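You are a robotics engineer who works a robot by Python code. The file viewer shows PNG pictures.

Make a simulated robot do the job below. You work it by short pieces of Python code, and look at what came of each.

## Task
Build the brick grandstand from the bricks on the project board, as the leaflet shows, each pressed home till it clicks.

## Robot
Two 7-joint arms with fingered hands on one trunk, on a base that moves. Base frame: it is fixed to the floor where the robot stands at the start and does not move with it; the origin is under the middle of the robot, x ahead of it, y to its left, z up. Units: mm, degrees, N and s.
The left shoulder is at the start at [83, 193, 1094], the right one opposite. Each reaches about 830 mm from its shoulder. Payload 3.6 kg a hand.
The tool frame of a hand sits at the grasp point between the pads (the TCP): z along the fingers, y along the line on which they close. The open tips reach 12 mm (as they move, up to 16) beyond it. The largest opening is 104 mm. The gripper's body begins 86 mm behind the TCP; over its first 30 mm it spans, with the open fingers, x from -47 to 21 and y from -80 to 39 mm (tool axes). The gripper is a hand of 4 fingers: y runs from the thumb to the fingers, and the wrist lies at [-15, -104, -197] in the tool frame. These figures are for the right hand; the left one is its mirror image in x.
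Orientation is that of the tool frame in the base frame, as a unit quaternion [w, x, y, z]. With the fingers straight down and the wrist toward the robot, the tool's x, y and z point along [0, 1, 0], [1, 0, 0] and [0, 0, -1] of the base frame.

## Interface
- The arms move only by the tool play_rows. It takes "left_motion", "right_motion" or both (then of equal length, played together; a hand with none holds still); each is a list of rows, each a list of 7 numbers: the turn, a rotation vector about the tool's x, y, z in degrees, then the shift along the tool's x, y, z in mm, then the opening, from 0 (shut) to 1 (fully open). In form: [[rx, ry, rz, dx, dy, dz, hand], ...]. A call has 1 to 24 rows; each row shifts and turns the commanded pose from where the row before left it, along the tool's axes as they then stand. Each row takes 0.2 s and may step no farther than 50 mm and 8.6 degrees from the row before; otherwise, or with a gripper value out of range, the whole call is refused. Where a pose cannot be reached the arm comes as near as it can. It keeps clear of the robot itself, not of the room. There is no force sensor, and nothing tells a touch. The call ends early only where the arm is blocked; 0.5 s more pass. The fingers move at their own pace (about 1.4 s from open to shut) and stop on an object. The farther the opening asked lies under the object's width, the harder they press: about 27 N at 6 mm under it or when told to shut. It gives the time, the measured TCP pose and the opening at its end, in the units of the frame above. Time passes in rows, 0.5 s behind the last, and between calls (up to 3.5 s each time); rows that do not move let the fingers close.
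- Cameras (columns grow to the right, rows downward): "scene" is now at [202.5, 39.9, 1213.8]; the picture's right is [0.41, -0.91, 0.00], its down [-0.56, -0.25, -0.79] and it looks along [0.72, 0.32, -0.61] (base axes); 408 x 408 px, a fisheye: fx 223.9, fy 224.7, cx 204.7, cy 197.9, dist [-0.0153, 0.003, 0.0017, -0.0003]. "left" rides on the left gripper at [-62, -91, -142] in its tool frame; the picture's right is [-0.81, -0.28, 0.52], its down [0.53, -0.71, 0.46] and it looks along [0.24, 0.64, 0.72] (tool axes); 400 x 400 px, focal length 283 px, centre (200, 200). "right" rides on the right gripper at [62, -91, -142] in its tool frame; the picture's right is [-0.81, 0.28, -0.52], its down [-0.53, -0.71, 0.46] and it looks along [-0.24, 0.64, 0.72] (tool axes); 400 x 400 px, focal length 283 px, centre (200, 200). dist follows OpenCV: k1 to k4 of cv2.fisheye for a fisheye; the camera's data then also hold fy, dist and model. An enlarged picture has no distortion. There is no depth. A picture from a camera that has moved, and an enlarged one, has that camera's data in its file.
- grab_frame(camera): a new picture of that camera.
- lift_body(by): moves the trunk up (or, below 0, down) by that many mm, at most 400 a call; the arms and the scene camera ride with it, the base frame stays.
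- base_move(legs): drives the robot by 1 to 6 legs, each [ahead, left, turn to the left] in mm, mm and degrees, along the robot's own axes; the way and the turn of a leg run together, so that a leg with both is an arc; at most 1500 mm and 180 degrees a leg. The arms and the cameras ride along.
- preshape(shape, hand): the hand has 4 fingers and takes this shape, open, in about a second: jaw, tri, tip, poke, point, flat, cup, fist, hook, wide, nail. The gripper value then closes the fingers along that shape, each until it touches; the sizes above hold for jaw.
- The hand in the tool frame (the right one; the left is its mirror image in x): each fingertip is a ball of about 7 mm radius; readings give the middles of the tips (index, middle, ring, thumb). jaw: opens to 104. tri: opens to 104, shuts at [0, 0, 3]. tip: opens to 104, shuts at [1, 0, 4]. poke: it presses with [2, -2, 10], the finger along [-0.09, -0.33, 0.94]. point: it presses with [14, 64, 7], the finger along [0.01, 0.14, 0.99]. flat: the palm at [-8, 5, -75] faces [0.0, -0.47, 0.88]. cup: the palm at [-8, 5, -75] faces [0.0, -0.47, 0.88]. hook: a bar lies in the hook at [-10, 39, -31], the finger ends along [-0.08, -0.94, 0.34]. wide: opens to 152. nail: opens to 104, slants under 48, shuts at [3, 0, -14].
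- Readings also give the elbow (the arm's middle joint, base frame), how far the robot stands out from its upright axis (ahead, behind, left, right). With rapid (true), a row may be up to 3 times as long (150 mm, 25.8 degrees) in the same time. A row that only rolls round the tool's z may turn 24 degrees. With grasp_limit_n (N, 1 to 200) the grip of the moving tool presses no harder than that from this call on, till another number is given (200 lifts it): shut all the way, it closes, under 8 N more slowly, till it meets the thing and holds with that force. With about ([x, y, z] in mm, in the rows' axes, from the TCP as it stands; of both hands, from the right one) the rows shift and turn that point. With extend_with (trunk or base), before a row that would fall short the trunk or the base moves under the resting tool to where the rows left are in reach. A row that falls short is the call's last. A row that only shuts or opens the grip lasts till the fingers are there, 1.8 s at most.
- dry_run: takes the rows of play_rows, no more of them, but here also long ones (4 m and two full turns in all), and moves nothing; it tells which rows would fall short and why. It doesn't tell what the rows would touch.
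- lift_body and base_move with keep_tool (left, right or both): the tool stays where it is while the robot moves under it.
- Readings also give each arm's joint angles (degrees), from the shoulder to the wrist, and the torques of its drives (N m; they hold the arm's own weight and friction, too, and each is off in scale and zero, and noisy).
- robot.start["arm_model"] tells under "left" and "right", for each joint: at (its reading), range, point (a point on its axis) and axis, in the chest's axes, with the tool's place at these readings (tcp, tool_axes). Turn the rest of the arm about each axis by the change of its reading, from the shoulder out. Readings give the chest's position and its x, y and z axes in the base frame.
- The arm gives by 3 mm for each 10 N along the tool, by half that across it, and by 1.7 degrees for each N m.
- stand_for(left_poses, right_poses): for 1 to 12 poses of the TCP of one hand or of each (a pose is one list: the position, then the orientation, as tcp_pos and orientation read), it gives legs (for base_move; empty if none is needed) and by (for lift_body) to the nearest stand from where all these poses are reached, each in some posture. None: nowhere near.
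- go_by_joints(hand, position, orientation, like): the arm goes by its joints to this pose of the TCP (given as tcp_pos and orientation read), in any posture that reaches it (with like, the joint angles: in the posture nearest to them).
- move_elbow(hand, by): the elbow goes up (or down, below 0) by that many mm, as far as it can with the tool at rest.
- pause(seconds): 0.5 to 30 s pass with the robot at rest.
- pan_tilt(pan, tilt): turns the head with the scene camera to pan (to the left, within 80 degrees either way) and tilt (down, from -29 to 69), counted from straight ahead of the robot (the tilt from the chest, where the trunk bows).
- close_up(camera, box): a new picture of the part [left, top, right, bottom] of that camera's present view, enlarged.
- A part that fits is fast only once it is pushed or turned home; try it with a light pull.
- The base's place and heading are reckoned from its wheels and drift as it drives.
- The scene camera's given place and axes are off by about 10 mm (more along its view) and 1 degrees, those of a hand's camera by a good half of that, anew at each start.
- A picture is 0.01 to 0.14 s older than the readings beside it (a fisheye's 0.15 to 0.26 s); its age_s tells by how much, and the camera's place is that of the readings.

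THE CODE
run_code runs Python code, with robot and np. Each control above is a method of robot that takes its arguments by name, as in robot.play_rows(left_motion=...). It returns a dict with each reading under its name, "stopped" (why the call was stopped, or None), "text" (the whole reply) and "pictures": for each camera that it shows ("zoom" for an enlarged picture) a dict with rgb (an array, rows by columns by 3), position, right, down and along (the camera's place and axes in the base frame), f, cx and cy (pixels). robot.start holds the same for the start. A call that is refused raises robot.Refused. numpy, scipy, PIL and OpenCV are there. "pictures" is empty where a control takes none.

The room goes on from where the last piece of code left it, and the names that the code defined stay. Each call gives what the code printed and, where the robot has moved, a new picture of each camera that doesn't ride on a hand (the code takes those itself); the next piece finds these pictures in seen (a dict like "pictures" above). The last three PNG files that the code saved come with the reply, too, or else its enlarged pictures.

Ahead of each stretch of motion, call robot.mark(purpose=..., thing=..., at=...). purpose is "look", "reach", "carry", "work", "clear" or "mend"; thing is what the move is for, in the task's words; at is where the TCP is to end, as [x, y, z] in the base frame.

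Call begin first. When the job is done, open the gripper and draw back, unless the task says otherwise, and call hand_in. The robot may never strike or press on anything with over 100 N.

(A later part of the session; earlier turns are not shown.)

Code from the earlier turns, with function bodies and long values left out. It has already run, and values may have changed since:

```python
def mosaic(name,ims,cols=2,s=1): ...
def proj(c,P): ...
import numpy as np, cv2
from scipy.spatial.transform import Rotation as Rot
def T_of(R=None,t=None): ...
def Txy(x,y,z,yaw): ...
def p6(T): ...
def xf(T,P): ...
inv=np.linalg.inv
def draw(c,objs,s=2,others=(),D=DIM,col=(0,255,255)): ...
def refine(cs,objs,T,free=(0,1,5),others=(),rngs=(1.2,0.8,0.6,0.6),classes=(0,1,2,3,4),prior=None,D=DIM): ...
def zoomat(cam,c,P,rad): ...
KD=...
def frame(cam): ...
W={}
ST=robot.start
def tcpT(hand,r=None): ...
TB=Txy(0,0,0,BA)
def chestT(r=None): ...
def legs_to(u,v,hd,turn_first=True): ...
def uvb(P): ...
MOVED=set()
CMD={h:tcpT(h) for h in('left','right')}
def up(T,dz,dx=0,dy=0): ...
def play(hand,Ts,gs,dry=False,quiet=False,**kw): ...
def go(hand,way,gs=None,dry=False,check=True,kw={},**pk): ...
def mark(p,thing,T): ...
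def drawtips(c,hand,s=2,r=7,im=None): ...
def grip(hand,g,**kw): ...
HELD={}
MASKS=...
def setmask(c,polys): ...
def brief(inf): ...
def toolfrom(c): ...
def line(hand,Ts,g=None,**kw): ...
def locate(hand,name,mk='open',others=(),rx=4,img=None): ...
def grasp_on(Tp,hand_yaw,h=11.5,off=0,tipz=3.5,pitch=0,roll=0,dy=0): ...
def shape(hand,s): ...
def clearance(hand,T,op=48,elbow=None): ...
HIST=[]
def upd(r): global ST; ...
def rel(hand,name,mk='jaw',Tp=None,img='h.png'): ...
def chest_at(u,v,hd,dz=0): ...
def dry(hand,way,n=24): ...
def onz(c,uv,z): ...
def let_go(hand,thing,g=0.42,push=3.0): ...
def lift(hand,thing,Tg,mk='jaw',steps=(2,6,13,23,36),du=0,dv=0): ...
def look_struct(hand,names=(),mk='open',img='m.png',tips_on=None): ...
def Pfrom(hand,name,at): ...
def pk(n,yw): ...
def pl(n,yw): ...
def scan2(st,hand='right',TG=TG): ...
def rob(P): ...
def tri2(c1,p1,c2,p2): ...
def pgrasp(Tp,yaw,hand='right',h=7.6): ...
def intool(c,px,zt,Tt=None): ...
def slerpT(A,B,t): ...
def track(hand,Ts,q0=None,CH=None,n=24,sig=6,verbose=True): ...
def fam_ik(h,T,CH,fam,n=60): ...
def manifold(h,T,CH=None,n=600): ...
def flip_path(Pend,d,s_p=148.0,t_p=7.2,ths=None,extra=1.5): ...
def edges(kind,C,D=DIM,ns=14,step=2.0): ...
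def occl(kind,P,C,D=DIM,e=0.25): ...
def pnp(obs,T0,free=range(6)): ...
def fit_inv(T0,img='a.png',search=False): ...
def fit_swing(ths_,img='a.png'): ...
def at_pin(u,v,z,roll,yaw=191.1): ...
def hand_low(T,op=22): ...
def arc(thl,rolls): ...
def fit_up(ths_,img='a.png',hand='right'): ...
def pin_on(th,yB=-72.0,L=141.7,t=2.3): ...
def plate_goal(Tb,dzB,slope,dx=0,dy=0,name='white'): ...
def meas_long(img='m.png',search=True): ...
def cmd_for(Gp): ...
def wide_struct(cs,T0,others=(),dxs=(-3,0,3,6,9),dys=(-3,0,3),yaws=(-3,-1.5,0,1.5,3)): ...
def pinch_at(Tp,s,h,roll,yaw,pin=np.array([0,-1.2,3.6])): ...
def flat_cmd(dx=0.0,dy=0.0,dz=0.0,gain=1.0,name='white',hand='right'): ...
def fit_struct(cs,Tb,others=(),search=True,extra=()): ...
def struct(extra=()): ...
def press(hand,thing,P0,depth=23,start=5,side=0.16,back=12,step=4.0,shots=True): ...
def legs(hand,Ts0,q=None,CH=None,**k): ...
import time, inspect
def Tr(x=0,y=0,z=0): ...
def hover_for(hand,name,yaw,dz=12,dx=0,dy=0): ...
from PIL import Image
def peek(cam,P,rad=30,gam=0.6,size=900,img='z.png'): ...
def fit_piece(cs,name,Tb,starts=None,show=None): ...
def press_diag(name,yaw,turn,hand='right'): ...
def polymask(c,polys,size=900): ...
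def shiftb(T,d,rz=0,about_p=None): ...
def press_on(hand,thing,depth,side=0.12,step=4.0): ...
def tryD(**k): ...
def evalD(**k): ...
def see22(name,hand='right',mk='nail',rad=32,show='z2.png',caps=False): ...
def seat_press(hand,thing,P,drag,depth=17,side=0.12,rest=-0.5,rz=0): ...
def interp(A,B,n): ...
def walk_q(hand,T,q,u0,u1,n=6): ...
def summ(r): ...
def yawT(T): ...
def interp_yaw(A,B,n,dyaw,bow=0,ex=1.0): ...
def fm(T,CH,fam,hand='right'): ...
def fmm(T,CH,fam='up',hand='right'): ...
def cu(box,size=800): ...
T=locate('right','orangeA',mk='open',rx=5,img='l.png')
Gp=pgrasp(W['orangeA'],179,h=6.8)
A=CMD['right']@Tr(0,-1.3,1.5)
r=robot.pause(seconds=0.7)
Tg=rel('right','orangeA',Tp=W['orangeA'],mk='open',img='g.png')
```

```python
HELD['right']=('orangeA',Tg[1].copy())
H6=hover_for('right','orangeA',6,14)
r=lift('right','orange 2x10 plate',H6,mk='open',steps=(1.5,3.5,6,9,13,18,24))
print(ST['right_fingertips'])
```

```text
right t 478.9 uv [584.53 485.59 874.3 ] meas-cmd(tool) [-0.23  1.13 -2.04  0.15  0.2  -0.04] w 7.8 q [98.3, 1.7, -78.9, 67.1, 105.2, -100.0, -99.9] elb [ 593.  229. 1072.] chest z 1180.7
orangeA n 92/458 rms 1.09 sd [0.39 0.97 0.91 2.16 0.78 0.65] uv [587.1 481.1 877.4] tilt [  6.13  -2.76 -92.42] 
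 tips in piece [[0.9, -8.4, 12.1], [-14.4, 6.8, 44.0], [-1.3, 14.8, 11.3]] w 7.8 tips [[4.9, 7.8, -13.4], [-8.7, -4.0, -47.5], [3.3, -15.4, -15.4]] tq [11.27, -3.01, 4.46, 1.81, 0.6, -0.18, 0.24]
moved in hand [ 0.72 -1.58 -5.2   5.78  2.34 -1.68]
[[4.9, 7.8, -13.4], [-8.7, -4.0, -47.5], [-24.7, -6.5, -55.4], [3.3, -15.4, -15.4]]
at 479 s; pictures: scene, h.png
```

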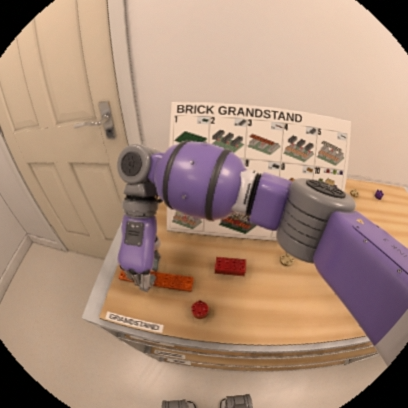

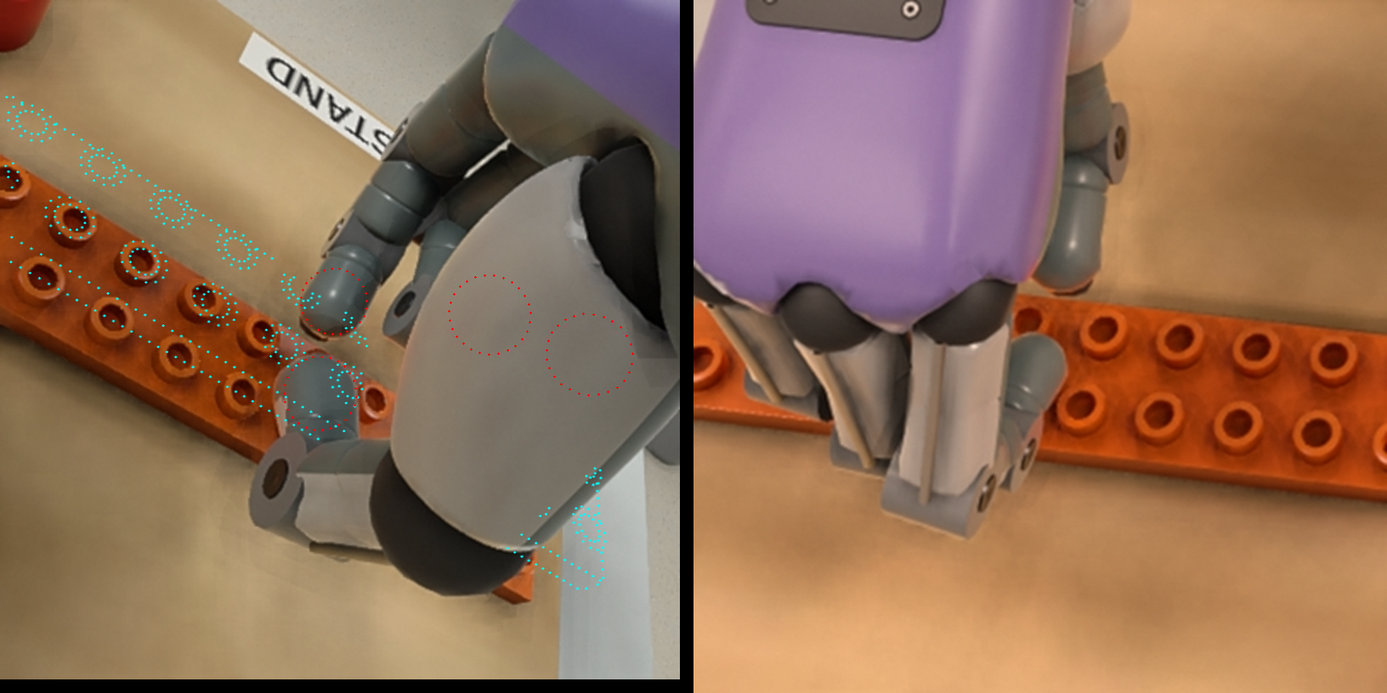

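```python
HELD.pop('right',None)
print(len(HIST), type(HIST[0]), list(HIST[-1].keys())[:6] if isinstance(HIST[-1],dict) else '')
prev=None
for h in HIST:
    if h.get('right_shape')=='nail' and h['right_tcp_pos'][2]<905:
        ft=h['right_fingertips']; z=h['right_tcp_pos'][2]
        if 14<h['right_grip_width']<46 or z<880:
            print('%.1f z %.1f w %.1f idx %s th %s tq %s'%(h['time'],z,h['right_grip_width'],ft[0][1:],ft[3][1:],np.round(h['right_joint torques'][:4],1).tolist()))
```

```text
261 <class 'dict'> ['stopped', 'time', 'left_tcp_pos', 'left_orientation', 'left_grip_width', 'left_shape']
169.8 z 900.0 w 41.7 idx [27.6, -13.8] th [-29.5, -15.8] tq [7.8, 0.3, 5.7, 0.2]
171.3 z 853.0 w 42.3 idx [27.6, -13.8] th [-29.5, -15.8] tq [6.1, 1.2, 3.6, -0.3]
172.2 z 852.1 w 28.3 idx [17.8, -12.9] th [-25.4, -15.4] tq [5.4, 0.7, 3.2, 0.3]
173.1 z 864.0 w 17.7 idx [6.4, -13.7] th [-28.2, -14.4] tq [7.4, 1.7, 5.2, 0.5]
174.7 z 853.8 w 44.7 idx [30.9, -13.5] th [-31.1, -13.7] tq [8.2, 1.8, 5.7, 0.0]
181.1 z 853.7 w 45.1 idx [30.9, -13.5] th [-31.1, -13.7] tq [7.4, 1.9, 5.5, 0.4]
182.2 z 852.4 w 43.6 idx [29.1, -15.1] th [-27.8, -15.7] tq [4.2, -0.2, 2.0, 1.4]
182.9 z 852.4 w 34.9 idx [22.8, -15.0] th [-24.0, -15.5] tq [4.4, -0.0, 2.1, 1.5]
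183.8 z 853.0 w 19.1 idx [12.7, -14.1] th [-23.2, -15.7] tq [3.7, -0.8, 1.6, 1.9]
184.9 z 856.4 w 46.7 idx [30.3, -14.3] th [-30.9, -13.9] tq [8.0, 0.8, 5.8, -0.1]
186.1 z 851.1 w 41.8 idx [28.3, -14.0] th [-27.8, -15.6] tq [7.2, 2.0, 4.9, 0.4]
187.0 z 851.4 w 28.5 idx [20.0, -13.7] th [-23.4, -15.1] tq [6.5, 1.7, 4.1, 0.7]
187.9 z 864.5 w 22.9 idx [17.5, -13.7] th [-21.7, -15.3] tq [7.7, 1.3, 5.6, 0.1]
189.5 z 864.7 w 40.5 idx [27.3, -13.6] th [-27.8, -14.3] tq [7.7, 1.6, 5.6, 0.3]
190.3 z 856.3 w 40.9 idx [27.3, -13.6] th [-27.8, -14.3] tq [7.3, 1.3, 5.7, 0.4]
191.8 z 858.8 w 20.7 idx [13.8, -13.8] th [-19.2, -15.3] tq [7.0, 1.6, 5.1, 0.8]
192.7 z 867.2 w 0.6 idx [4.5, -12.5] th [-11.1, -15.8] tq [7.2, 1.6, 5.6, 0.4]
193.7 z 867.1 w 40.3 idx [27.8, -14.8] th [-28.0, -15.0] tq [7.4, 1.7, 5.6, 0.2]
194.5 z 851.9 w 40.7 idx [27.0, -13.5] th [-29.0, -14.8] tq [7.2, 1.7, 5.4, 0.5]
195.8 z 854.8 w 26.5 idx [19.8, -13.8] th [-23.5, -15.3] tq [6.3, 1.0, 4.2, 0.9]
196.5 z 862.1 w 25.3 idx [17.7, -13.4] th [-23.1, -14.2] tq [8.0, 0.8, 5.8, 0.2]
197.0 z 862.3 w 25.3 idx [17.7, -13.4] th [-23.1, -14.2] tq [7.5, 0.4, 5.8, 0.1]
200.4 z 891.1 w 25.3 idx [17.7, -13.4] th [-23.1, -14.2] tq [-0.2, 1.6, 4.8, 0.8]
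201.8 z 886.4 w 25.2 idx [18.3, -13.9] th [-23.9, -14.9] tq [-0.5, 0.1, 3.6, 1.0]
209.3 z 902.1 w 16.3 idx [14.3, -13.7] th [-15.9, -14.9] tq [-0.3, 1.2, 4.5, 1.3]
212.8 z 883.5 w 43.2 idx [28.7, -13.3] th [-29.4, -15.0] tq [8.6, 0.8, 5.5, 1.0]
213.9 z 857.6 w 43.2 idx [28.7, -13.3] th [-29.4, -15.0] tq [8.2, 1.3, 4.5, 0.6]
215.2 z 856.7 w 25.2 idx [19.2, -12.9] th [-22.8, -13.3] tq [7.6, 1.4, 4.4, 0.4]
216.5 z 878.1 w 21.9 idx [14.7, -14.2] th [-21.3, -14.7] tq [9.1, 0.7, 5.6, 0.9]
218.0 z 878.9 w 44.3 idx [29.9, -13.4] th [-29.9, -14.2] tq [8.6, 0.5, 5.4, 1.0]
302.3 z 879.3 w 41.2 idx [28.4, -13.1] th [-28.0, -14.9] tq [3.4, 6.6, 3.0, -2.0]
303.8 z 852.6 w 41.2 idx [27.1, -14.3] th [-28.0, -14.9] tq [3.0, 7.8, 1.9, -3.0]
304.2 z 852.4 w 41.2 idx [27.1, -14.3] th [-28.0, -14.9] tq [3.1, 7.4, 2.1, -2.7]
304.9 z 852.1 w 30.3 idx [19.7, -13.3] th [-24.3, -14.1] tq [2.7, 7.0, 2.3, -2.8]
305.4 z 852.6 w 30.4 idx [19.7, -13.3] th [-25.3, -14.7] tq [3.0, 7.4, 1.9, -3.1]
305.9 z 852.6 w 29.4 idx [19.7, -13.3] th [-23.9, -14.8] tq [3.1, 6.9, 2.0, -2.6]
307.1 z 863.0 w 28.0 idx [19.7, -13.3] th [-23.9, -14.8] tq [3.3, 6.9, 3.0, -2.6]
308.1 z 862.8 w 28.2 idx [18.4, -14.2] th [-23.9, -14.8] tq [3.2, 7.6, 2.5, -2.7]
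310.9 z 892.9 w 28.2 idx [18.4, -14.2] th [-23.9, -14.8] tq [-0.0, 5.2, 4.1, -1.6]
314.4 z 893.8 w 28.1 idx [18.4, -14.2] th [-23.9, -14.8] tq [6.6, 4.0, 4.3, -0.1]
473.7 z 872.9 w 40.9 idx [27.9, -12.4] th [-27.3, -13.6] tq [11.0, -3.6, 4.3, 2.3]
475.0 z 852.0 w 41.0 idx [27.8, -14.1] th [-28.2, -14.2] tq [10.0, -3.3, 3.9, 1.8]
475.7 z 851.6 w 41.6 idx [27.8, -14.1] th [-27.5, -14.2] tq [10.1, -2.8, 3.9, 1.4]
476.4 z 852.3 w 31.2 idx [19.2, -14.5] th [-24.5, -15.5] tq [10.3, -3.4, 3.4, 2.2]
477.1 z 852.0 w 30.9 idx [19.2, -14.5] th [-25.3, -16.1] tq [10.5, -2.7, 3.8, 2.0]
478.9 z 874.3 w 7.8 idx [7.8, -13.4] th [-15.4, -15.4] tq [11.3, -3.0, 4.5, 1.8]
at 479 s; pictures: none, as the robot has not moved
```

```python
T=locate('right','orangeA',mk='open',rx=6,img='l.png'); W['orangeA']=T
print(np.round(uvb(T[:3,3]),1))
for v in (540,567,592):
    for yw in (179,160,145):
        Tp=T.copy(); Tp[:3,3]+=TB[:3,1]*(v-uvb(T[:3,3])[0][1])
        G=pgrasp(Tp,179); p=Tp[:3,3]
        Rz=np.eye(4); Rz[:3,:3]=Rot.from_euler('z',yw-179,degrees=True).as_matrix(); G=Tr(*p)@Rz@Tr(*(-p))@G
        G2=up(G,13)
        print(v,yw,'margin here %.0f'%fmm(G2,chestT()),' hd18 %.0f'%fmm(G2,chest_at(196,324,18)),' hd24 %.0f'%fmm(G2,chest_at(196,324,24)),' v390 %.0f'%fmm(G2,chest_at(196,390,12)), clearance('right',G2,op=44))
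for hp in (5.6,6.0,6.4,6.8): print(hp,evalD(hp=hp))
```

```text
orangeA vs map [0.7  2.16 1.93 0.   0.   0.41] score 0.45 n 455/547 rms 0.74 sd [0.07 0.2  0.29 0.11]
[[588.4 482.6 859.3]]
540 179 margin here 12  hd18 23  hd24 32  v390 27 {'panel': (82, 'cam'), 'strut': (102, 'cam'), 'wall': (292, 'wrist')}
540 160 margin here 21  hd18 31  hd24 40  v390 35 {'panel': (87, 'wrist'), 'strut': (116, 'cam'), 'wall': (293, 'wrist')}
540 145 margin here 27  hd18 37  hd24 46  v390 40 {'panel': (90, 'thumb'), 'strut': (120, 'wrist'), 'wall': (301, 'wrist')}
567 179 margin here 3  hd18 16  hd24 27  v390 22 {'panel': (83, 'cam'), 'strut': (118, 'cam'), 'wall': (292, 'wrist')}
567 160 margin here 14  hd18 25  hd24 35  v390 30 {'panel': (96, 'wrist'), 'strut': (125, 'cam'), 'wall': (293, 'wrist')}
567 145 margin here 21  hd18 31  hd24 41  v390 35 {'panel': (94, 'wrist'), 'strut': (135, 'wrist'), 'wall': (301, 'wrist')}
592 179 margin here -137  hd18 8  hd24 21  v390 16 {'panel': (89, 'cam'), 'strut': (135, 'cam'), 'wall': (292, 'wrist')}
592 160 margin here 7  hd18 19  hd24 30  v390 24 {'panel': (106, 'cam'), 'strut': (137, 'cam'), 'wall': (293, 'wrist')}
592 145 margin here 16  hd18 26  hd24 36  v390 30 {'panel': (102, 'wrist'), 'strut': (151, 'wrist'), 'wall': (301, 'wrist')}
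5.6 (0.92, 1182, 1261, array([ 0.03, -0.05,  0.84,  0.06,  0.11, -0.09]))
6.0 (0.84, 1207, 1258, array([ 0.  , -0.01,  0.4 ,  0.04,  0.07, -0.05]))
6.4 (0.73, 1208, 1260, array([ 0.  , -0.  ,  0.01,  0.  , -0.  , -0.  ]))
6.8 (0.87, 1205, 1261, array([ 0.1 , -0.14, -0.27, -0.05, -0.08,  0.02]))
at 479 s; pictures: l.png
```

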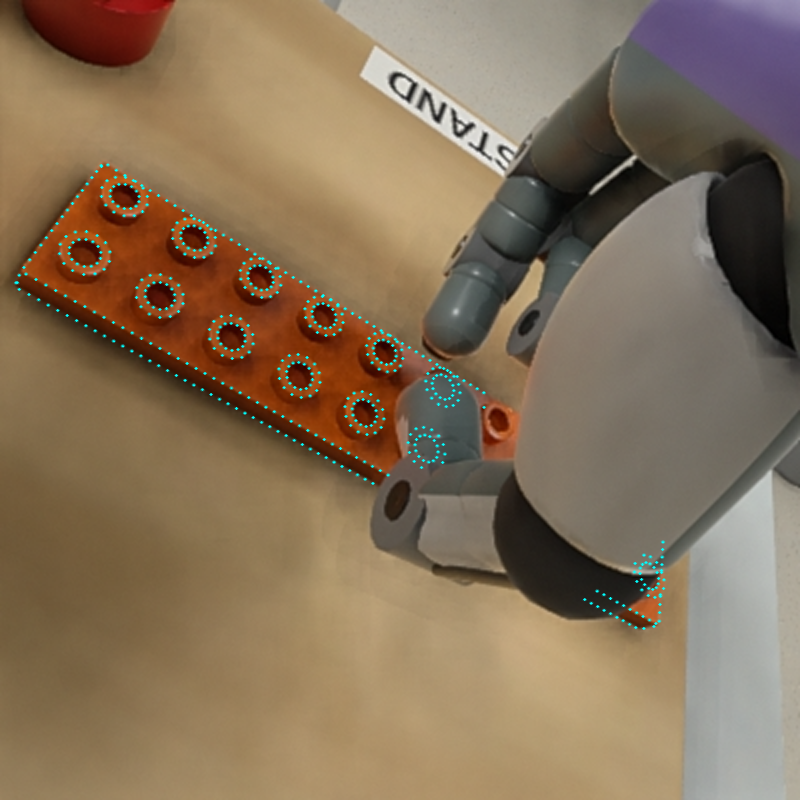

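```python
def bw(u,v,z): return (TB@np.array([u,v,z,1.]))[:3]
print(np.round(uvb(bw(455,575,859)),1))
c1,i1=peek('scene',bw(455,560,856),45,gam=0.8,size=800,img=None)
try:
    c2,i2=peek('left',bw(590,580,856),70,gam=0.8,size=800,img=None)
except Exception as e:
    print(e); c2=frame('left'); i2=cv2.resize(c2['rgb'],(800,800))
Image.fromarray(np.hstack([i1,i2])).save('a.png')
c3,i3=peek('right',bw(560,590,856),70,gam=0.8,size=800,img='b.png')
for c in (c1,c2,c3): print(np.round(uvb(c['position'])))
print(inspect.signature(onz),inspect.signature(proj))
```

```text
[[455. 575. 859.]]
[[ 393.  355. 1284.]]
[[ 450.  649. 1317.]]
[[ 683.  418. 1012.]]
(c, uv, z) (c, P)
at 479 s; pictures: a.png, b.png
```

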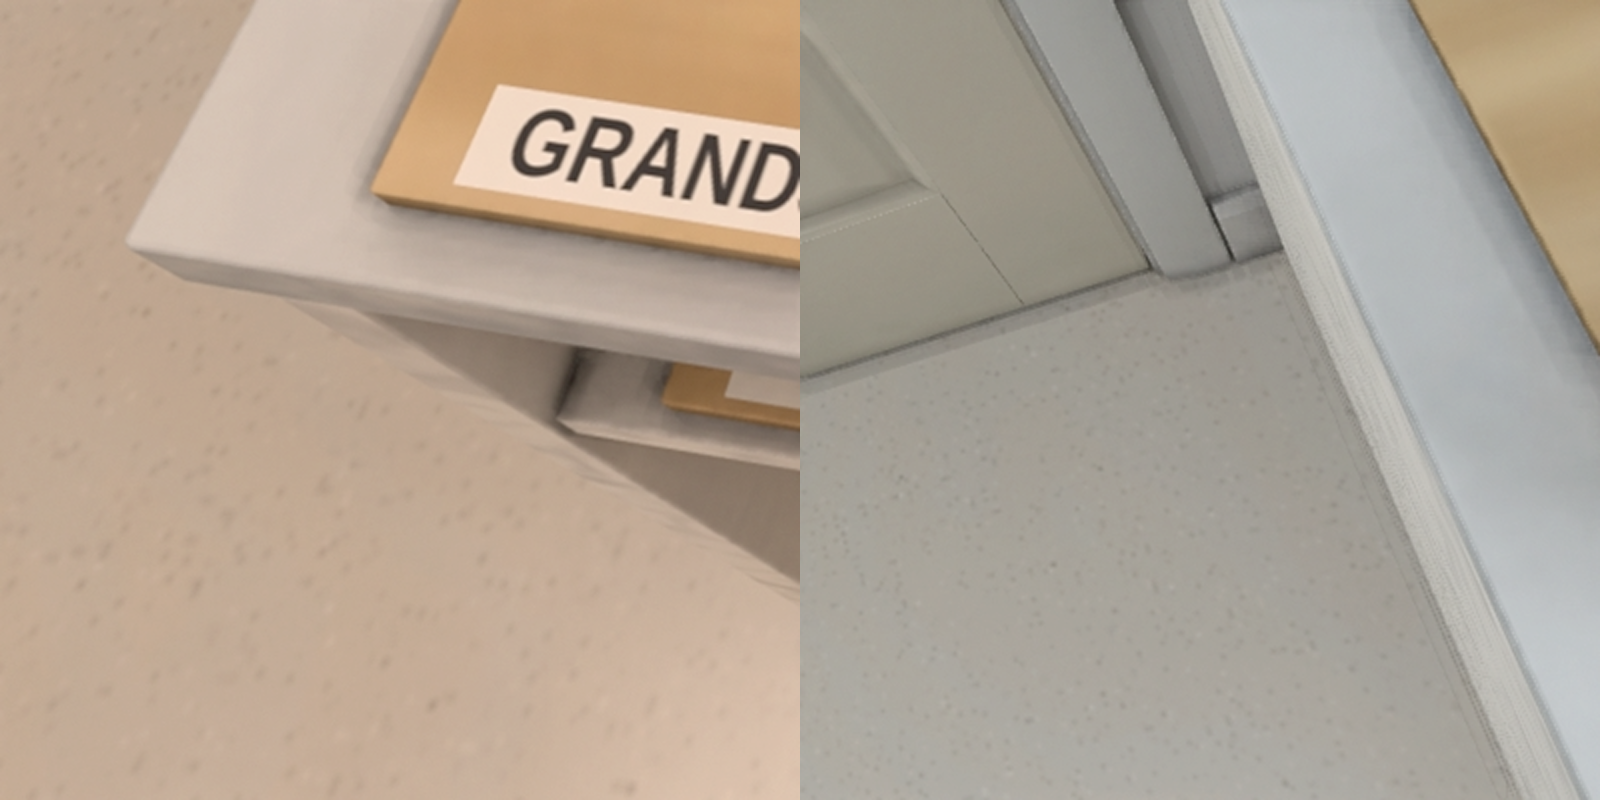

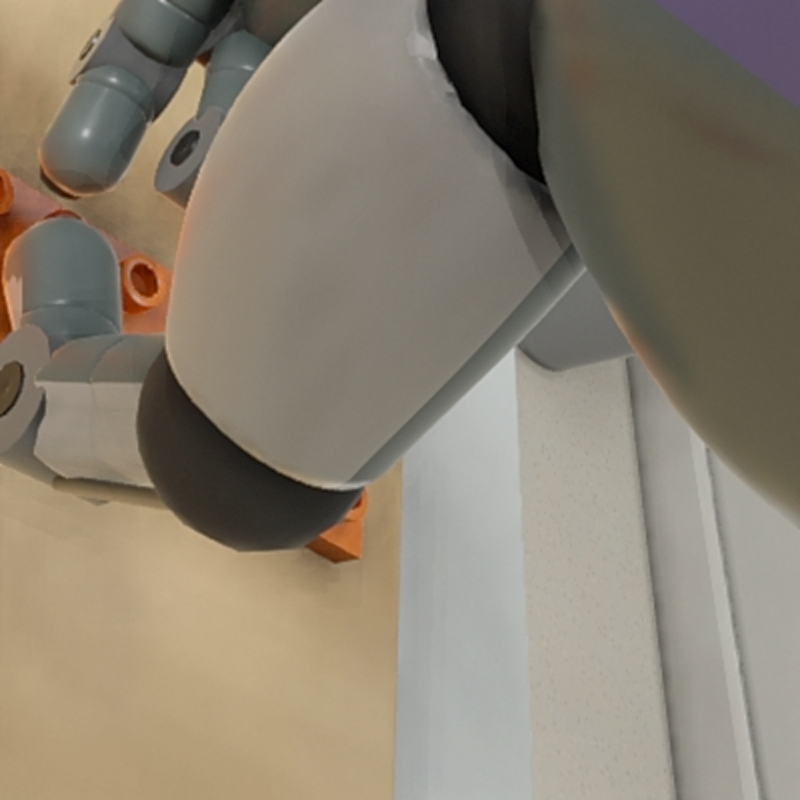

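```python
def px(c,p,size=800): return np.array(p,float)*c['rgb'].shape[0]/size
def oz(c,p,z): return np.round(uvb(np.asarray(onz(c,px(c,p),z)).reshape(-1)[:3]),1)
top=oz(c1,(371,190),860); print('board corner',top)
for z in (856,854,852,850,848): print(z,oz(c1,(386,202),z),'shelf corner',oz(c1,(128,245),z))
print('left edge from hand cam',oz(c3,(401,480),860),oz(c3,(393,790),860),'shelf edge',oz(c3,(522,480),852),oz(c3,(531,790),852))
```

```text
board corner [[475.1 583.2 860. ]]
856 [[474.4 581.7 856. ]] shelf corner [[463.2 624.  856. ]]
854 [[474.8 582.8 854. ]] shelf corner [[463.5 625.3 854. ]]
852 [[475.2 583.8 852. ]] shelf corner [[463.8 626.5 852. ]]
850 [[475.6 584.9 850. ]] shelf corner [[464.1 627.8 850. ]]
848 [[475.9 585.9 848. ]] shelf corner [[464.5 629.  848. ]]
left edge from hand cam [[583.7 576.7 860. ]] [[635.4 576.  860. ]] shelf edge [[563.2 620.6 852. ]] [[622.6 618.3 852. ]]
at 479 s; pictures: none, as the robot has not moved
```

```python
Gt=grasp_on(W['orangeA'],179,h=9.6,off=-33,dy=2.5,pitch=-2.5)
print(np.round(uvb(Gt[:3,3]),1))
mark('mend','orange 2x10 plate',Gt)
go('right',[up(CMD['right'],36)],gs=[0.42],kw=dict(grasp_limit_n=20),vmax=16,check=False)
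shape('right','tri')
L=legs_to(196,388,12); print(L)
r=robot.base_move(legs=L); upd(r); print(r['stopped'],r['robot x, y, heading'])
for h in ('left','right'): CMD[h]=tcpT(h)
print(np.round(uvb(CMD['right'][:3,3]),1))
Hh=up(Gt,20)
Ge=Gt.copy(); Ge[:3,3]+=TB[:3,1]*80
d=dry('right',[Hh,Gt,Ge,up(Ge,-6)])
```

```text
[[586.5 515.6 872.4]]
right t 480.5 uv [584.18 485.81 910.  ] meas-cmd(tool) [-0.91  0.98  1.07  0.16 -0.05 -0.01] w 42.8 q [101.7, 2.1, -77.7, 69.4, 108.5, -101.6, -96.7] elb [ 601.  227. 1092.] chest z 1180.8
tri 97.2 [[8.2, 55.9, 4.0], [-8.6, 54.2, 3.8], [-24.7, -6.5, -55.4], [0.6, -59.5, 1.7]] None
[[11.87211936157172, 62.89881060372062, 0.0]]
None [68.7, 431.2, 30.1]
[[583.6 548.7 911.7]]
every row is in reach
right fingertips at the last pose, as now bent (base frame): [[313.0, 729.0, 864.0], [308.0, 747.0, 863.0], [368.0, 783.0, 920.0], [424.0, 774.0, 860.0]]
at 483 s; pictures: scene
```

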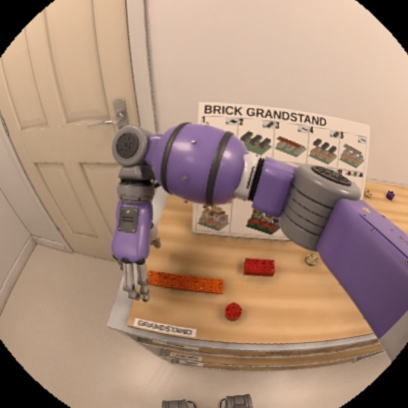

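```python
go('right',[up(Gt,18)],gs=[0.42],vmax=8,check=False)
T=locate('right','orangeA',mk='open',rx=6,img='l.png'); W['orangeA']=T
print(np.round(uvb(T[:3,3]),1),ST['right_fingertips'])
c3,i3=peek('right',bw(600,575,860),60,gam=0.8,size=800,img='b.png')
```

```text
right t 485.1 uv [587.01 514.59 889.3 ] meas-cmd(tool) [ 1.01 -0.57  1.06  0.34  0.15  0.21] w 41.0 q [98.5, 7.9, -77.6, 74.3, 107.7, -101.6, -98.5] elb [ 597.  255. 1073.] chest z 1181.6
orangeA vs map [ 0.75 -1.04 -0.36  0.    0.    0.11] score 0.62 n 608/646 rms 0.66 sd [0.05 0.15 0.22 0.08]
[[587.3 481.8 858.9]] [[8.5, 25.7, 4.4], [-8.6, 26.4, 3.1], [-25.4, -7.6, -57.1], [0.3, -25.4, 1.6]]
at 485 s; pictures: scene, l.png, b.png
```

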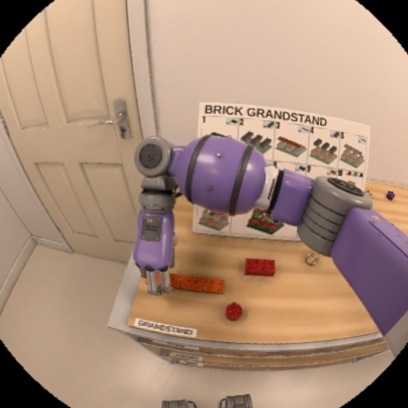

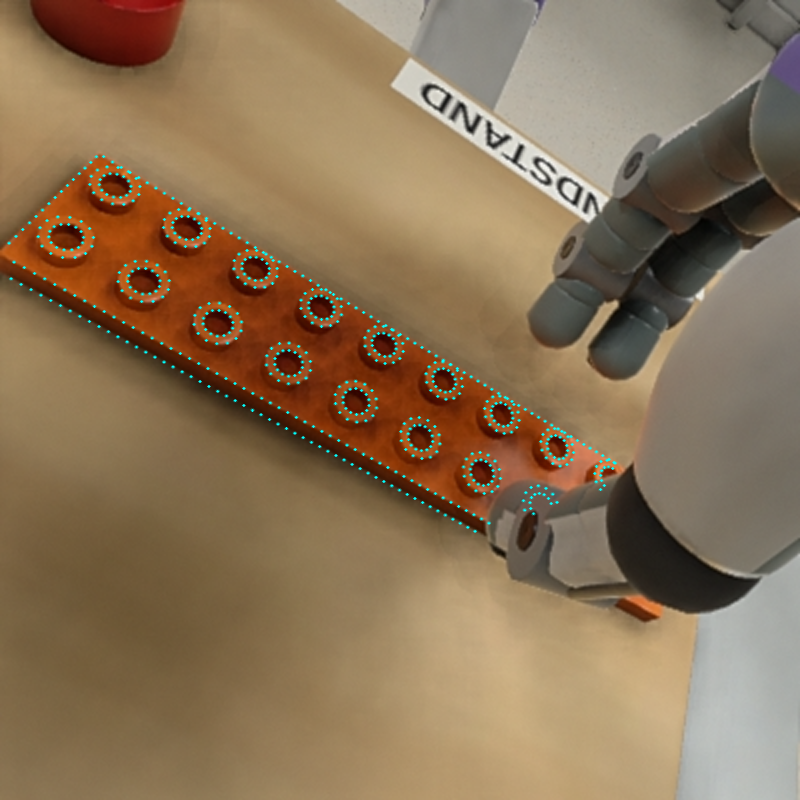

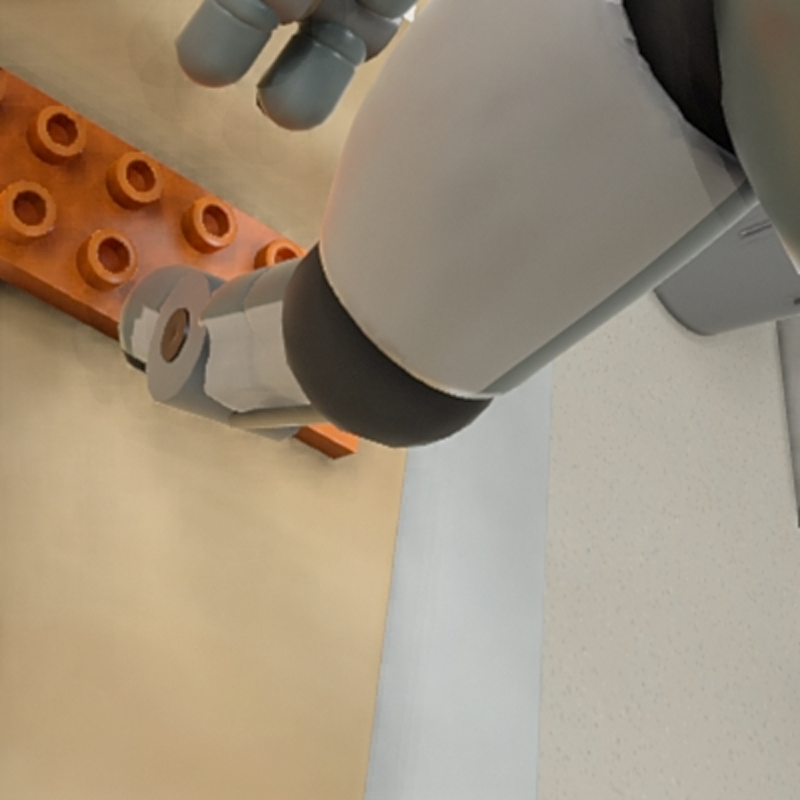

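```python
e1=oz(c3,(408,450),860); e2=oz(c3,(366,795),860); print('edge',e1,e2)
Gt=grasp_on(W['orangeA'],179,h=9.4,off=-33,dy=1.5,pitch=-2.5)
go('right',[up(Gt,6),Gt],vmax=7,check=False)
print(ST['right_fingertips'])
grip('right',0,grasp_limit_n=1)
Tw,Hrel=rel('right','orangeA',Tp=W['orangeA'],mk='open',img='g.png')
```

```text
edge [[595.8 576.3 860. ]] [[650.1 575.5 860. ]]
right t 486.4 uv [588.59 515.22 871.8 ] meas-cmd(tool) [-0.39 -2.2  -0.07 -0.14  0.09 -0.25] w 42.1 q [97.2, 7.0, -78.3, 71.4, 106.6, -101.5, -101.3] elb [ 595.  261. 1069.] chest z 1181.6
[[7.7, 28.1, 3.9], [-9.2, 29.1, 3.9], [-24.5, -6.8, -55.0], [0.1, -30.1, 3.2]]
grip 22.4 [[9.1, 17.4, 3.9], [-8.8, 17.5, 4.0], [-24.9, -7.4, -55.7], [0.1, -22.8, 3.1]] None
orangeA n 547/572 rms 0.61 sd [0.06 0.19 0.23 0.34 0.28 0.21] uv [592.1 482.8 859.5] tilt [ -0.07  -0.09 -91.16] 
 tips in piece [[-24.0, -20.9, 11.0], [-41.9, -21.3, 10.9], [-33.4, 19.1, 9.8]] w 22.4 tips [[9.1, 17.4, 3.9], [-8.8, 17.5, 4.0], [0.1, -22.8, 3.1]] tq [10.97, -2.24, 3.88, 1.85, 0.25, -0.02, 0.2]
at 488 s; pictures: scene, g.png
```

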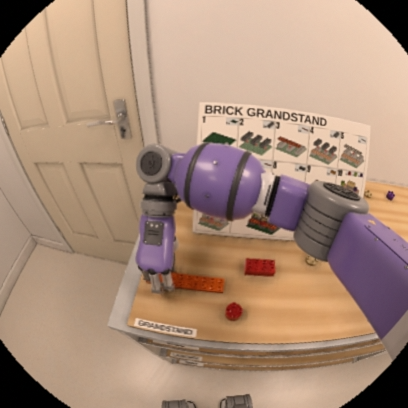

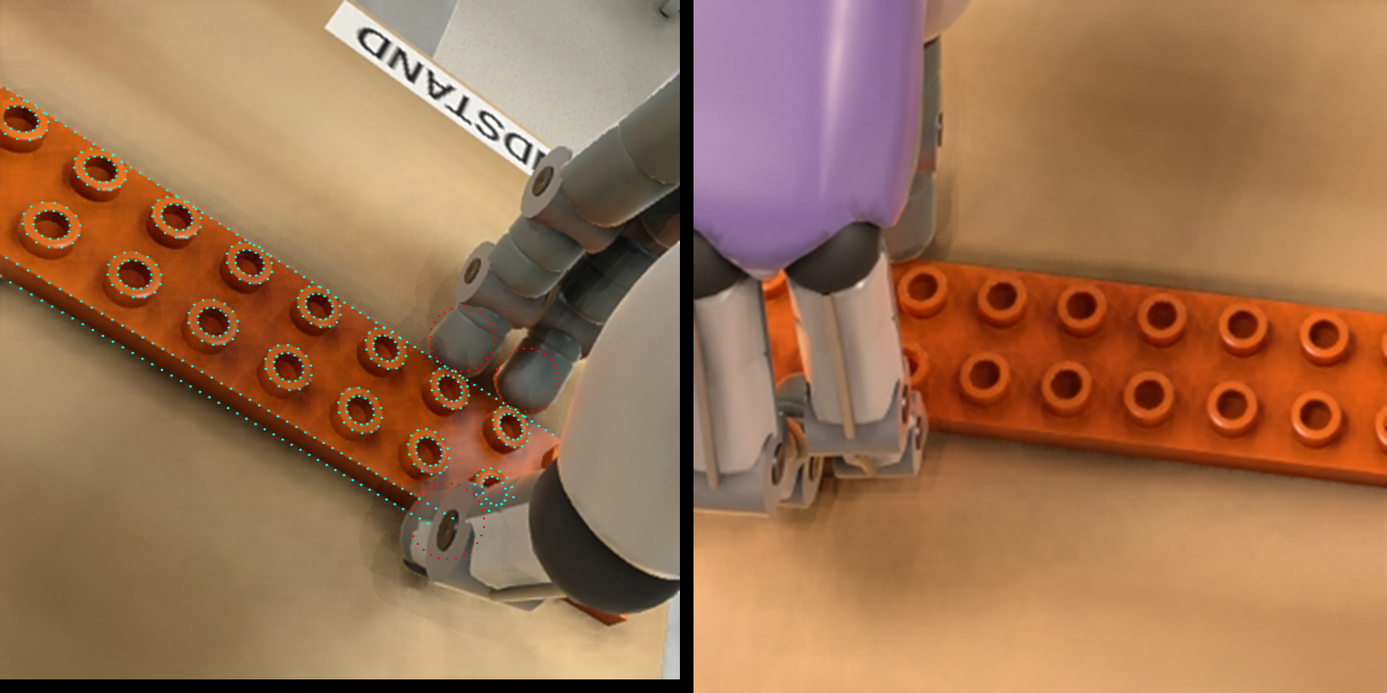

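```python
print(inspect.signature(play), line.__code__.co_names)
C0=CMD['right'].copy()
def sh(T,du=0,dv=0,dz=0):
    T=T.copy(); T[:3,3]+=TB[:3,0]*du+TB[:3,1]*dv+np.array([0,0,dz]); return T
ds=[3,9,18,28,38,47,54,60,66,71,75,78]
gs=[0]*6+[0.26]*6
mark('mend','orange 2x10 plate',sh(C0,dv=78))
play('right',[sh(C0,dv=d,du=0.02*d) for d in ds],gs)
print(ST['right_fingertips'])
Tp=sh(Tw,dv=78,du=1.5)
Tw2,Hrel=rel('right','orangeA',Tp=Tp,mk='open',img='g.png')
```

```text
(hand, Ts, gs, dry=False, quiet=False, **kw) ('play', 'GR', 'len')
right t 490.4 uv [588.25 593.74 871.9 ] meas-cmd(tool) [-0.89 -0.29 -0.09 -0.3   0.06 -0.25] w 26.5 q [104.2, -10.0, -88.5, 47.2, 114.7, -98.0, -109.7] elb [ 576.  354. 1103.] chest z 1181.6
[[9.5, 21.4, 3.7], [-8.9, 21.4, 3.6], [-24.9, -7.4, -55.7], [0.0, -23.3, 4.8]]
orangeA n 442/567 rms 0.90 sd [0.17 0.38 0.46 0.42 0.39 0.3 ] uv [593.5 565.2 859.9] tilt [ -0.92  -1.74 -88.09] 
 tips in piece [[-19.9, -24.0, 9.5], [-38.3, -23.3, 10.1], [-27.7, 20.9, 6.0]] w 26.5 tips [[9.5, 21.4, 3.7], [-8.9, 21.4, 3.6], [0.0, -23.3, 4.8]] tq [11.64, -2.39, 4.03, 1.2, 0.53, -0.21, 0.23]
at 491 s; pictures: scene, g.png
```

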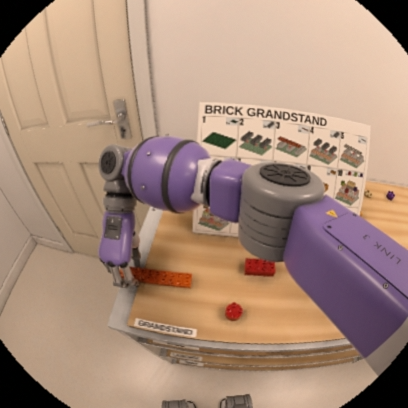

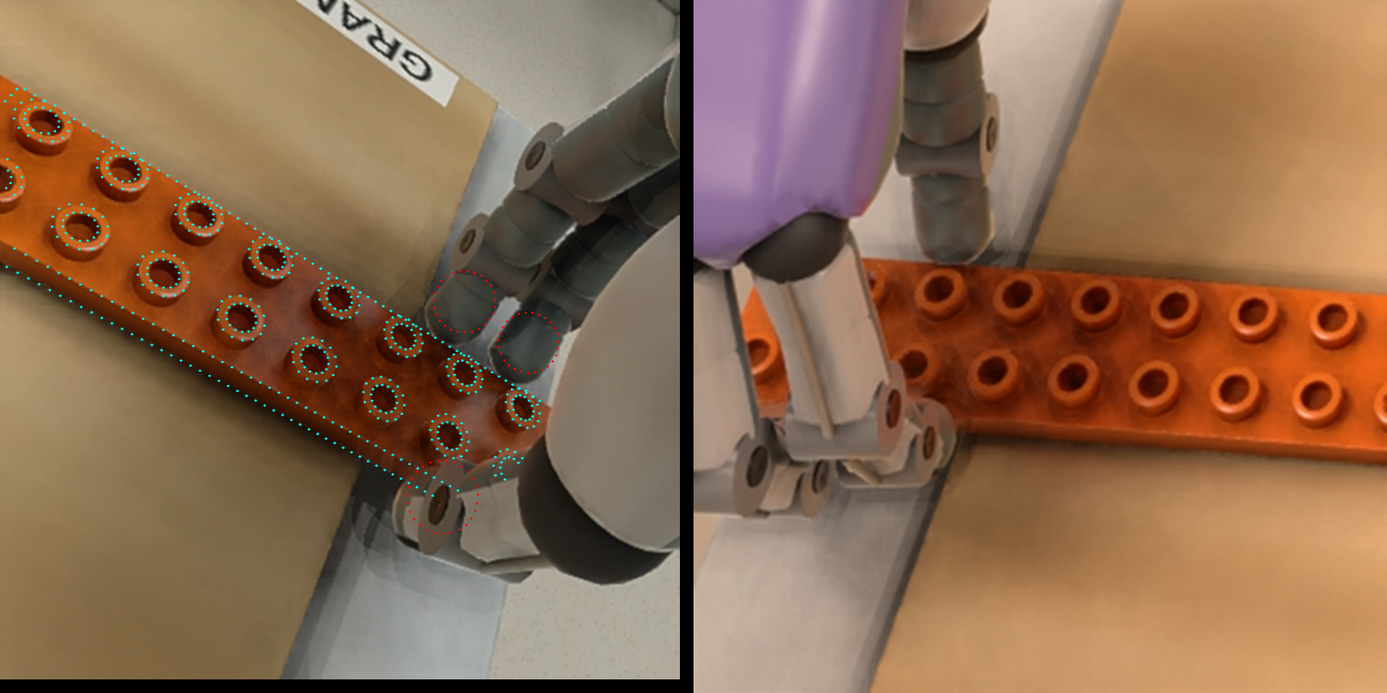

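```python
grip('right',0.42,grasp_limit_n=1)
def refit_plate(T0,hand='right',mk='open',img='g.png',name='orangeA'):
    best=None
    c0=frame(hand); zs=[setmask(zoomat(hand,c0,(T0@np.array([x,0,6,1.]))[:3],48),MASKS[mk]) for x in (-10,45)]
    for dx in (-5,-2.5,0,2.5,5):
        for yw in (-2,0,2):
            try: T,i=refine(zs,KD[name],T0@Txy(dx,0,yw) if False else T0@Tr(dx,0,0)@T_of(Rot.from_euler('z',yw,degrees=True).as_matrix(),np.zeros(3)),free=(0,1,2,3,4,5),rngs=(2.5,1.8,1.2,0.8,0.6))
            except Exception as e: print(e); continue
            s=i['n']/(0.5+i['rms'])
            if best is None or s>best[0]: best=(s,T,i)
    _,T,i=best; Tt=toolfrom(c0)
    tips=xf(inv(T)@Tt,np.array(ST[hand+'_fingertips'],float))
    print(brief(i),'uv',np.round(uvb(T[:3,3]),1),'tilt',np.round(p6(inv(TB)@T)[3:],2),'\n tips',np.round(tips[[0,1,3]],1).tolist())
    mosaic(img,[drawtips(z,hand,im=draw(z,[(KD[name],T)],2)) for z in zs],2,1.0)
    return T,inv(Tt)@T
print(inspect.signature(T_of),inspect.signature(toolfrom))
Tf=sh(Tw,dv=78,du=1.5); Tf[2,3]=859
Tw2,Hrel=refit_plate(Tf)
```

```text
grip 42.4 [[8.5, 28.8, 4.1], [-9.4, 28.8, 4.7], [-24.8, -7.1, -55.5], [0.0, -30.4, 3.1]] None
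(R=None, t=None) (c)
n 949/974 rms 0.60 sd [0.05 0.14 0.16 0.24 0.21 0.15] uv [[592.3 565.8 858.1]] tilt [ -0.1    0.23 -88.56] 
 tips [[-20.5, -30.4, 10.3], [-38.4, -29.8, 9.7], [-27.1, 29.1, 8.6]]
at 491 s; pictures: scene, g.png
```

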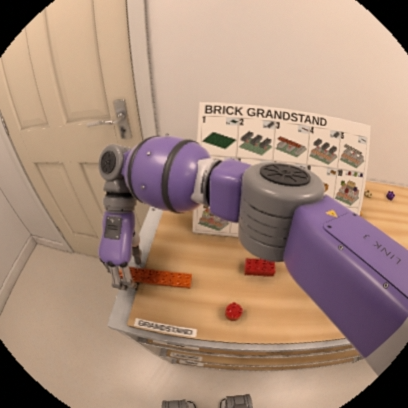

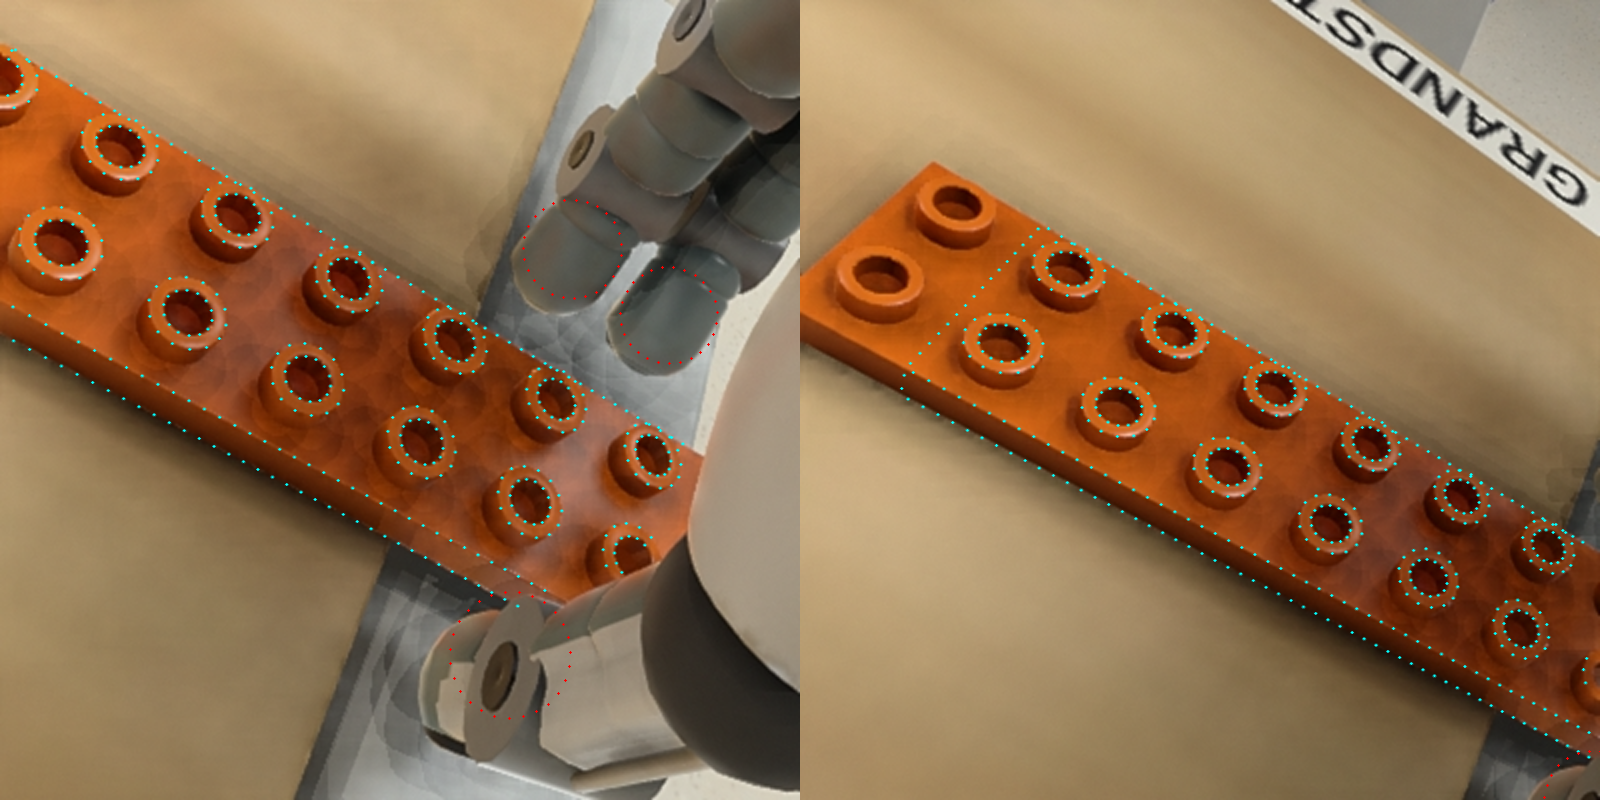

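```python
Tw2,Hrel=refit_plate(Tw2@Tr(16,0,0))
W['orangeA']=Tw2
Tt=Tw2@inv(Hrel)
G=grasp_on(Tw2,181,h=3.6,off=-43,dy=2.5,pitch=-1.0)
Gc=CMD['right']@inv(Tt)@G
print(np.round(p6(inv(CMD['right'])@Gc),2))
mark('reach','orange 2x10 plate',Gc)
line('right',[slerpT(CMD['right'],Gc,0.55),Gc])
Tw2,Hrel=refit_plate(Tw2)
```

```text
n 1135/1148 rms 0.59 sd [0.03 0.1  0.12 0.22 0.15 0.11] uv [[592.7 549.7 858.1]] tilt [ -0.14   0.16 -88.51] 
 tips [[-36.5, -30.3, 10.3], [-54.4, -29.8, 9.8], [-43.0, 29.1, 8.6]]
[ 1.1   1.03  6.08  1.63  0.11 -1.91]
right t 492.2 uv [587.74 593.48 866.6 ] meas-cmd(tool) [-1.7  -1.13 -0.82 -0.27 -0.09 -0.15] w 42.6 q [104.0, -9.7, -89.1, 49.1, 113.2, -97.1, -110.1] elb [ 577.  351. 1098.] chest z 1181.6
n 1115/1127 rms 0.59 sd [0.03 0.1  0.12 0.22 0.15 0.11] uv [[591.2 548.6 858.9]] tilt [ -0.12  -0.   -88.41] 
 tips [[-36.1, -30.9, 3.6], [-53.6, -31.2, 3.1], [-43.9, 28.0, 3.6]]
at 492 s; pictures: scene, g.png
```

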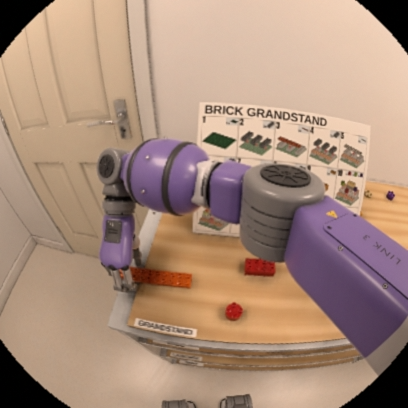

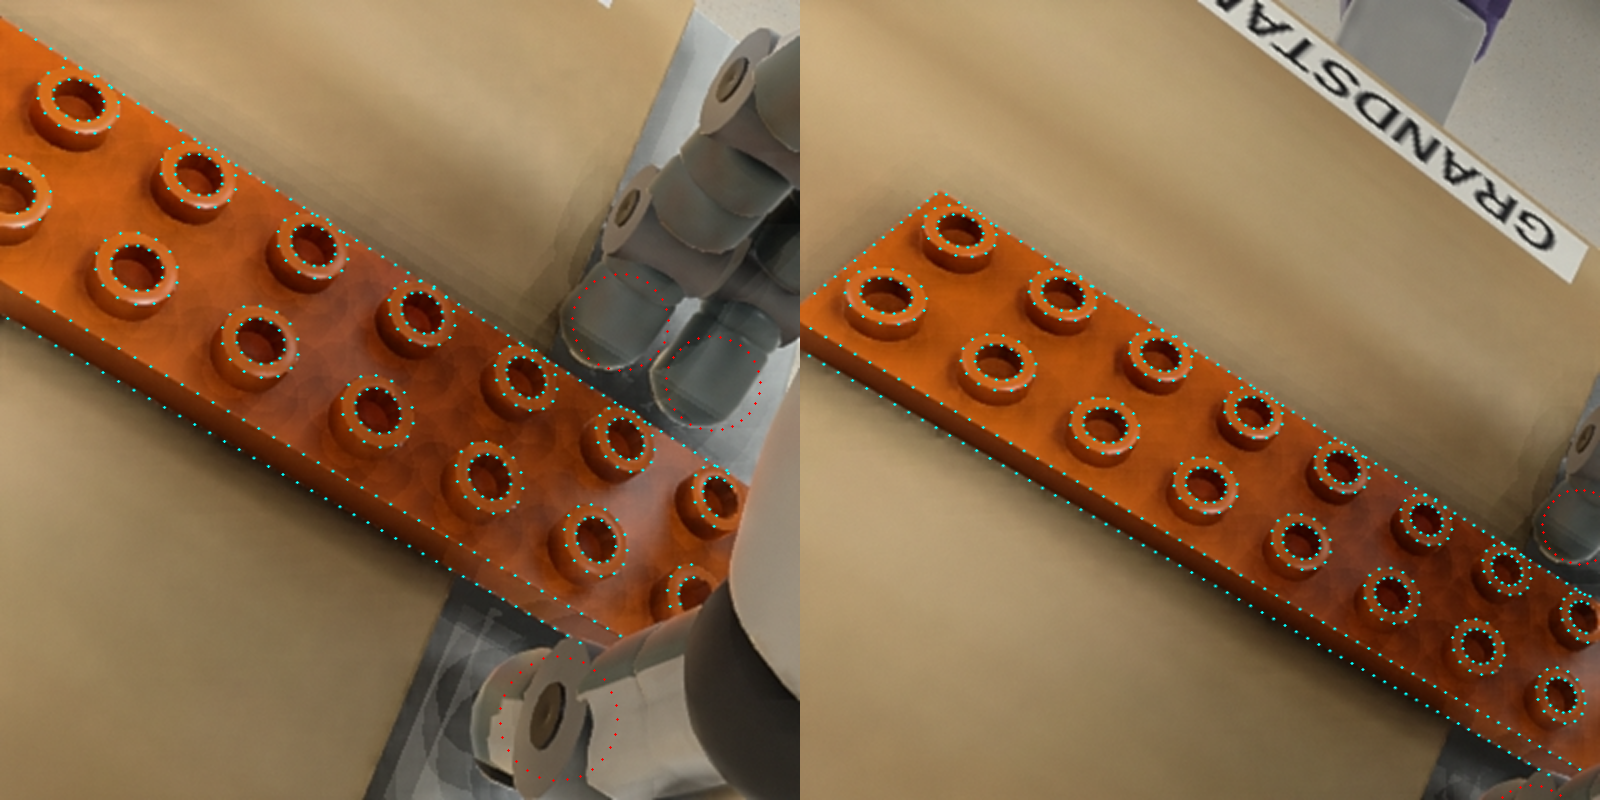

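```python
grip('right',0,grasp_limit_n=4)
r=robot.pause(seconds=0.7); upd(r)
print(ST['right_grip_width'],ST['right_fingertips'])
Tw2,Hrel=refit_plate(Tw2)
```

```text
grip 28.4 [[7.4, 20.3, 4.3], [-9.4, 19.4, 3.7], [-24.8, -7.1, -55.5], [0.4, -23.9, 2.8]] None
25.7 [[7.4, 20.3, 4.3], [-9.1, 20.0, 4.8], [-24.9, -7.1, -61.0], [0.4, -22.9, 3.5]]
n 1104/1134 rms 0.63 sd [0.03 0.11 0.13 0.22 0.15 0.12] uv [[591.  548.3 859.2]] tilt [ -0.87  -0.72 -89.7 ] 
 tips [[-36.6, -23.1, 3.4], [-53.1, -23.1, 3.2], [-44.3, 20.0, 3.6]]
at 494 s; pictures: scene, g.png
```

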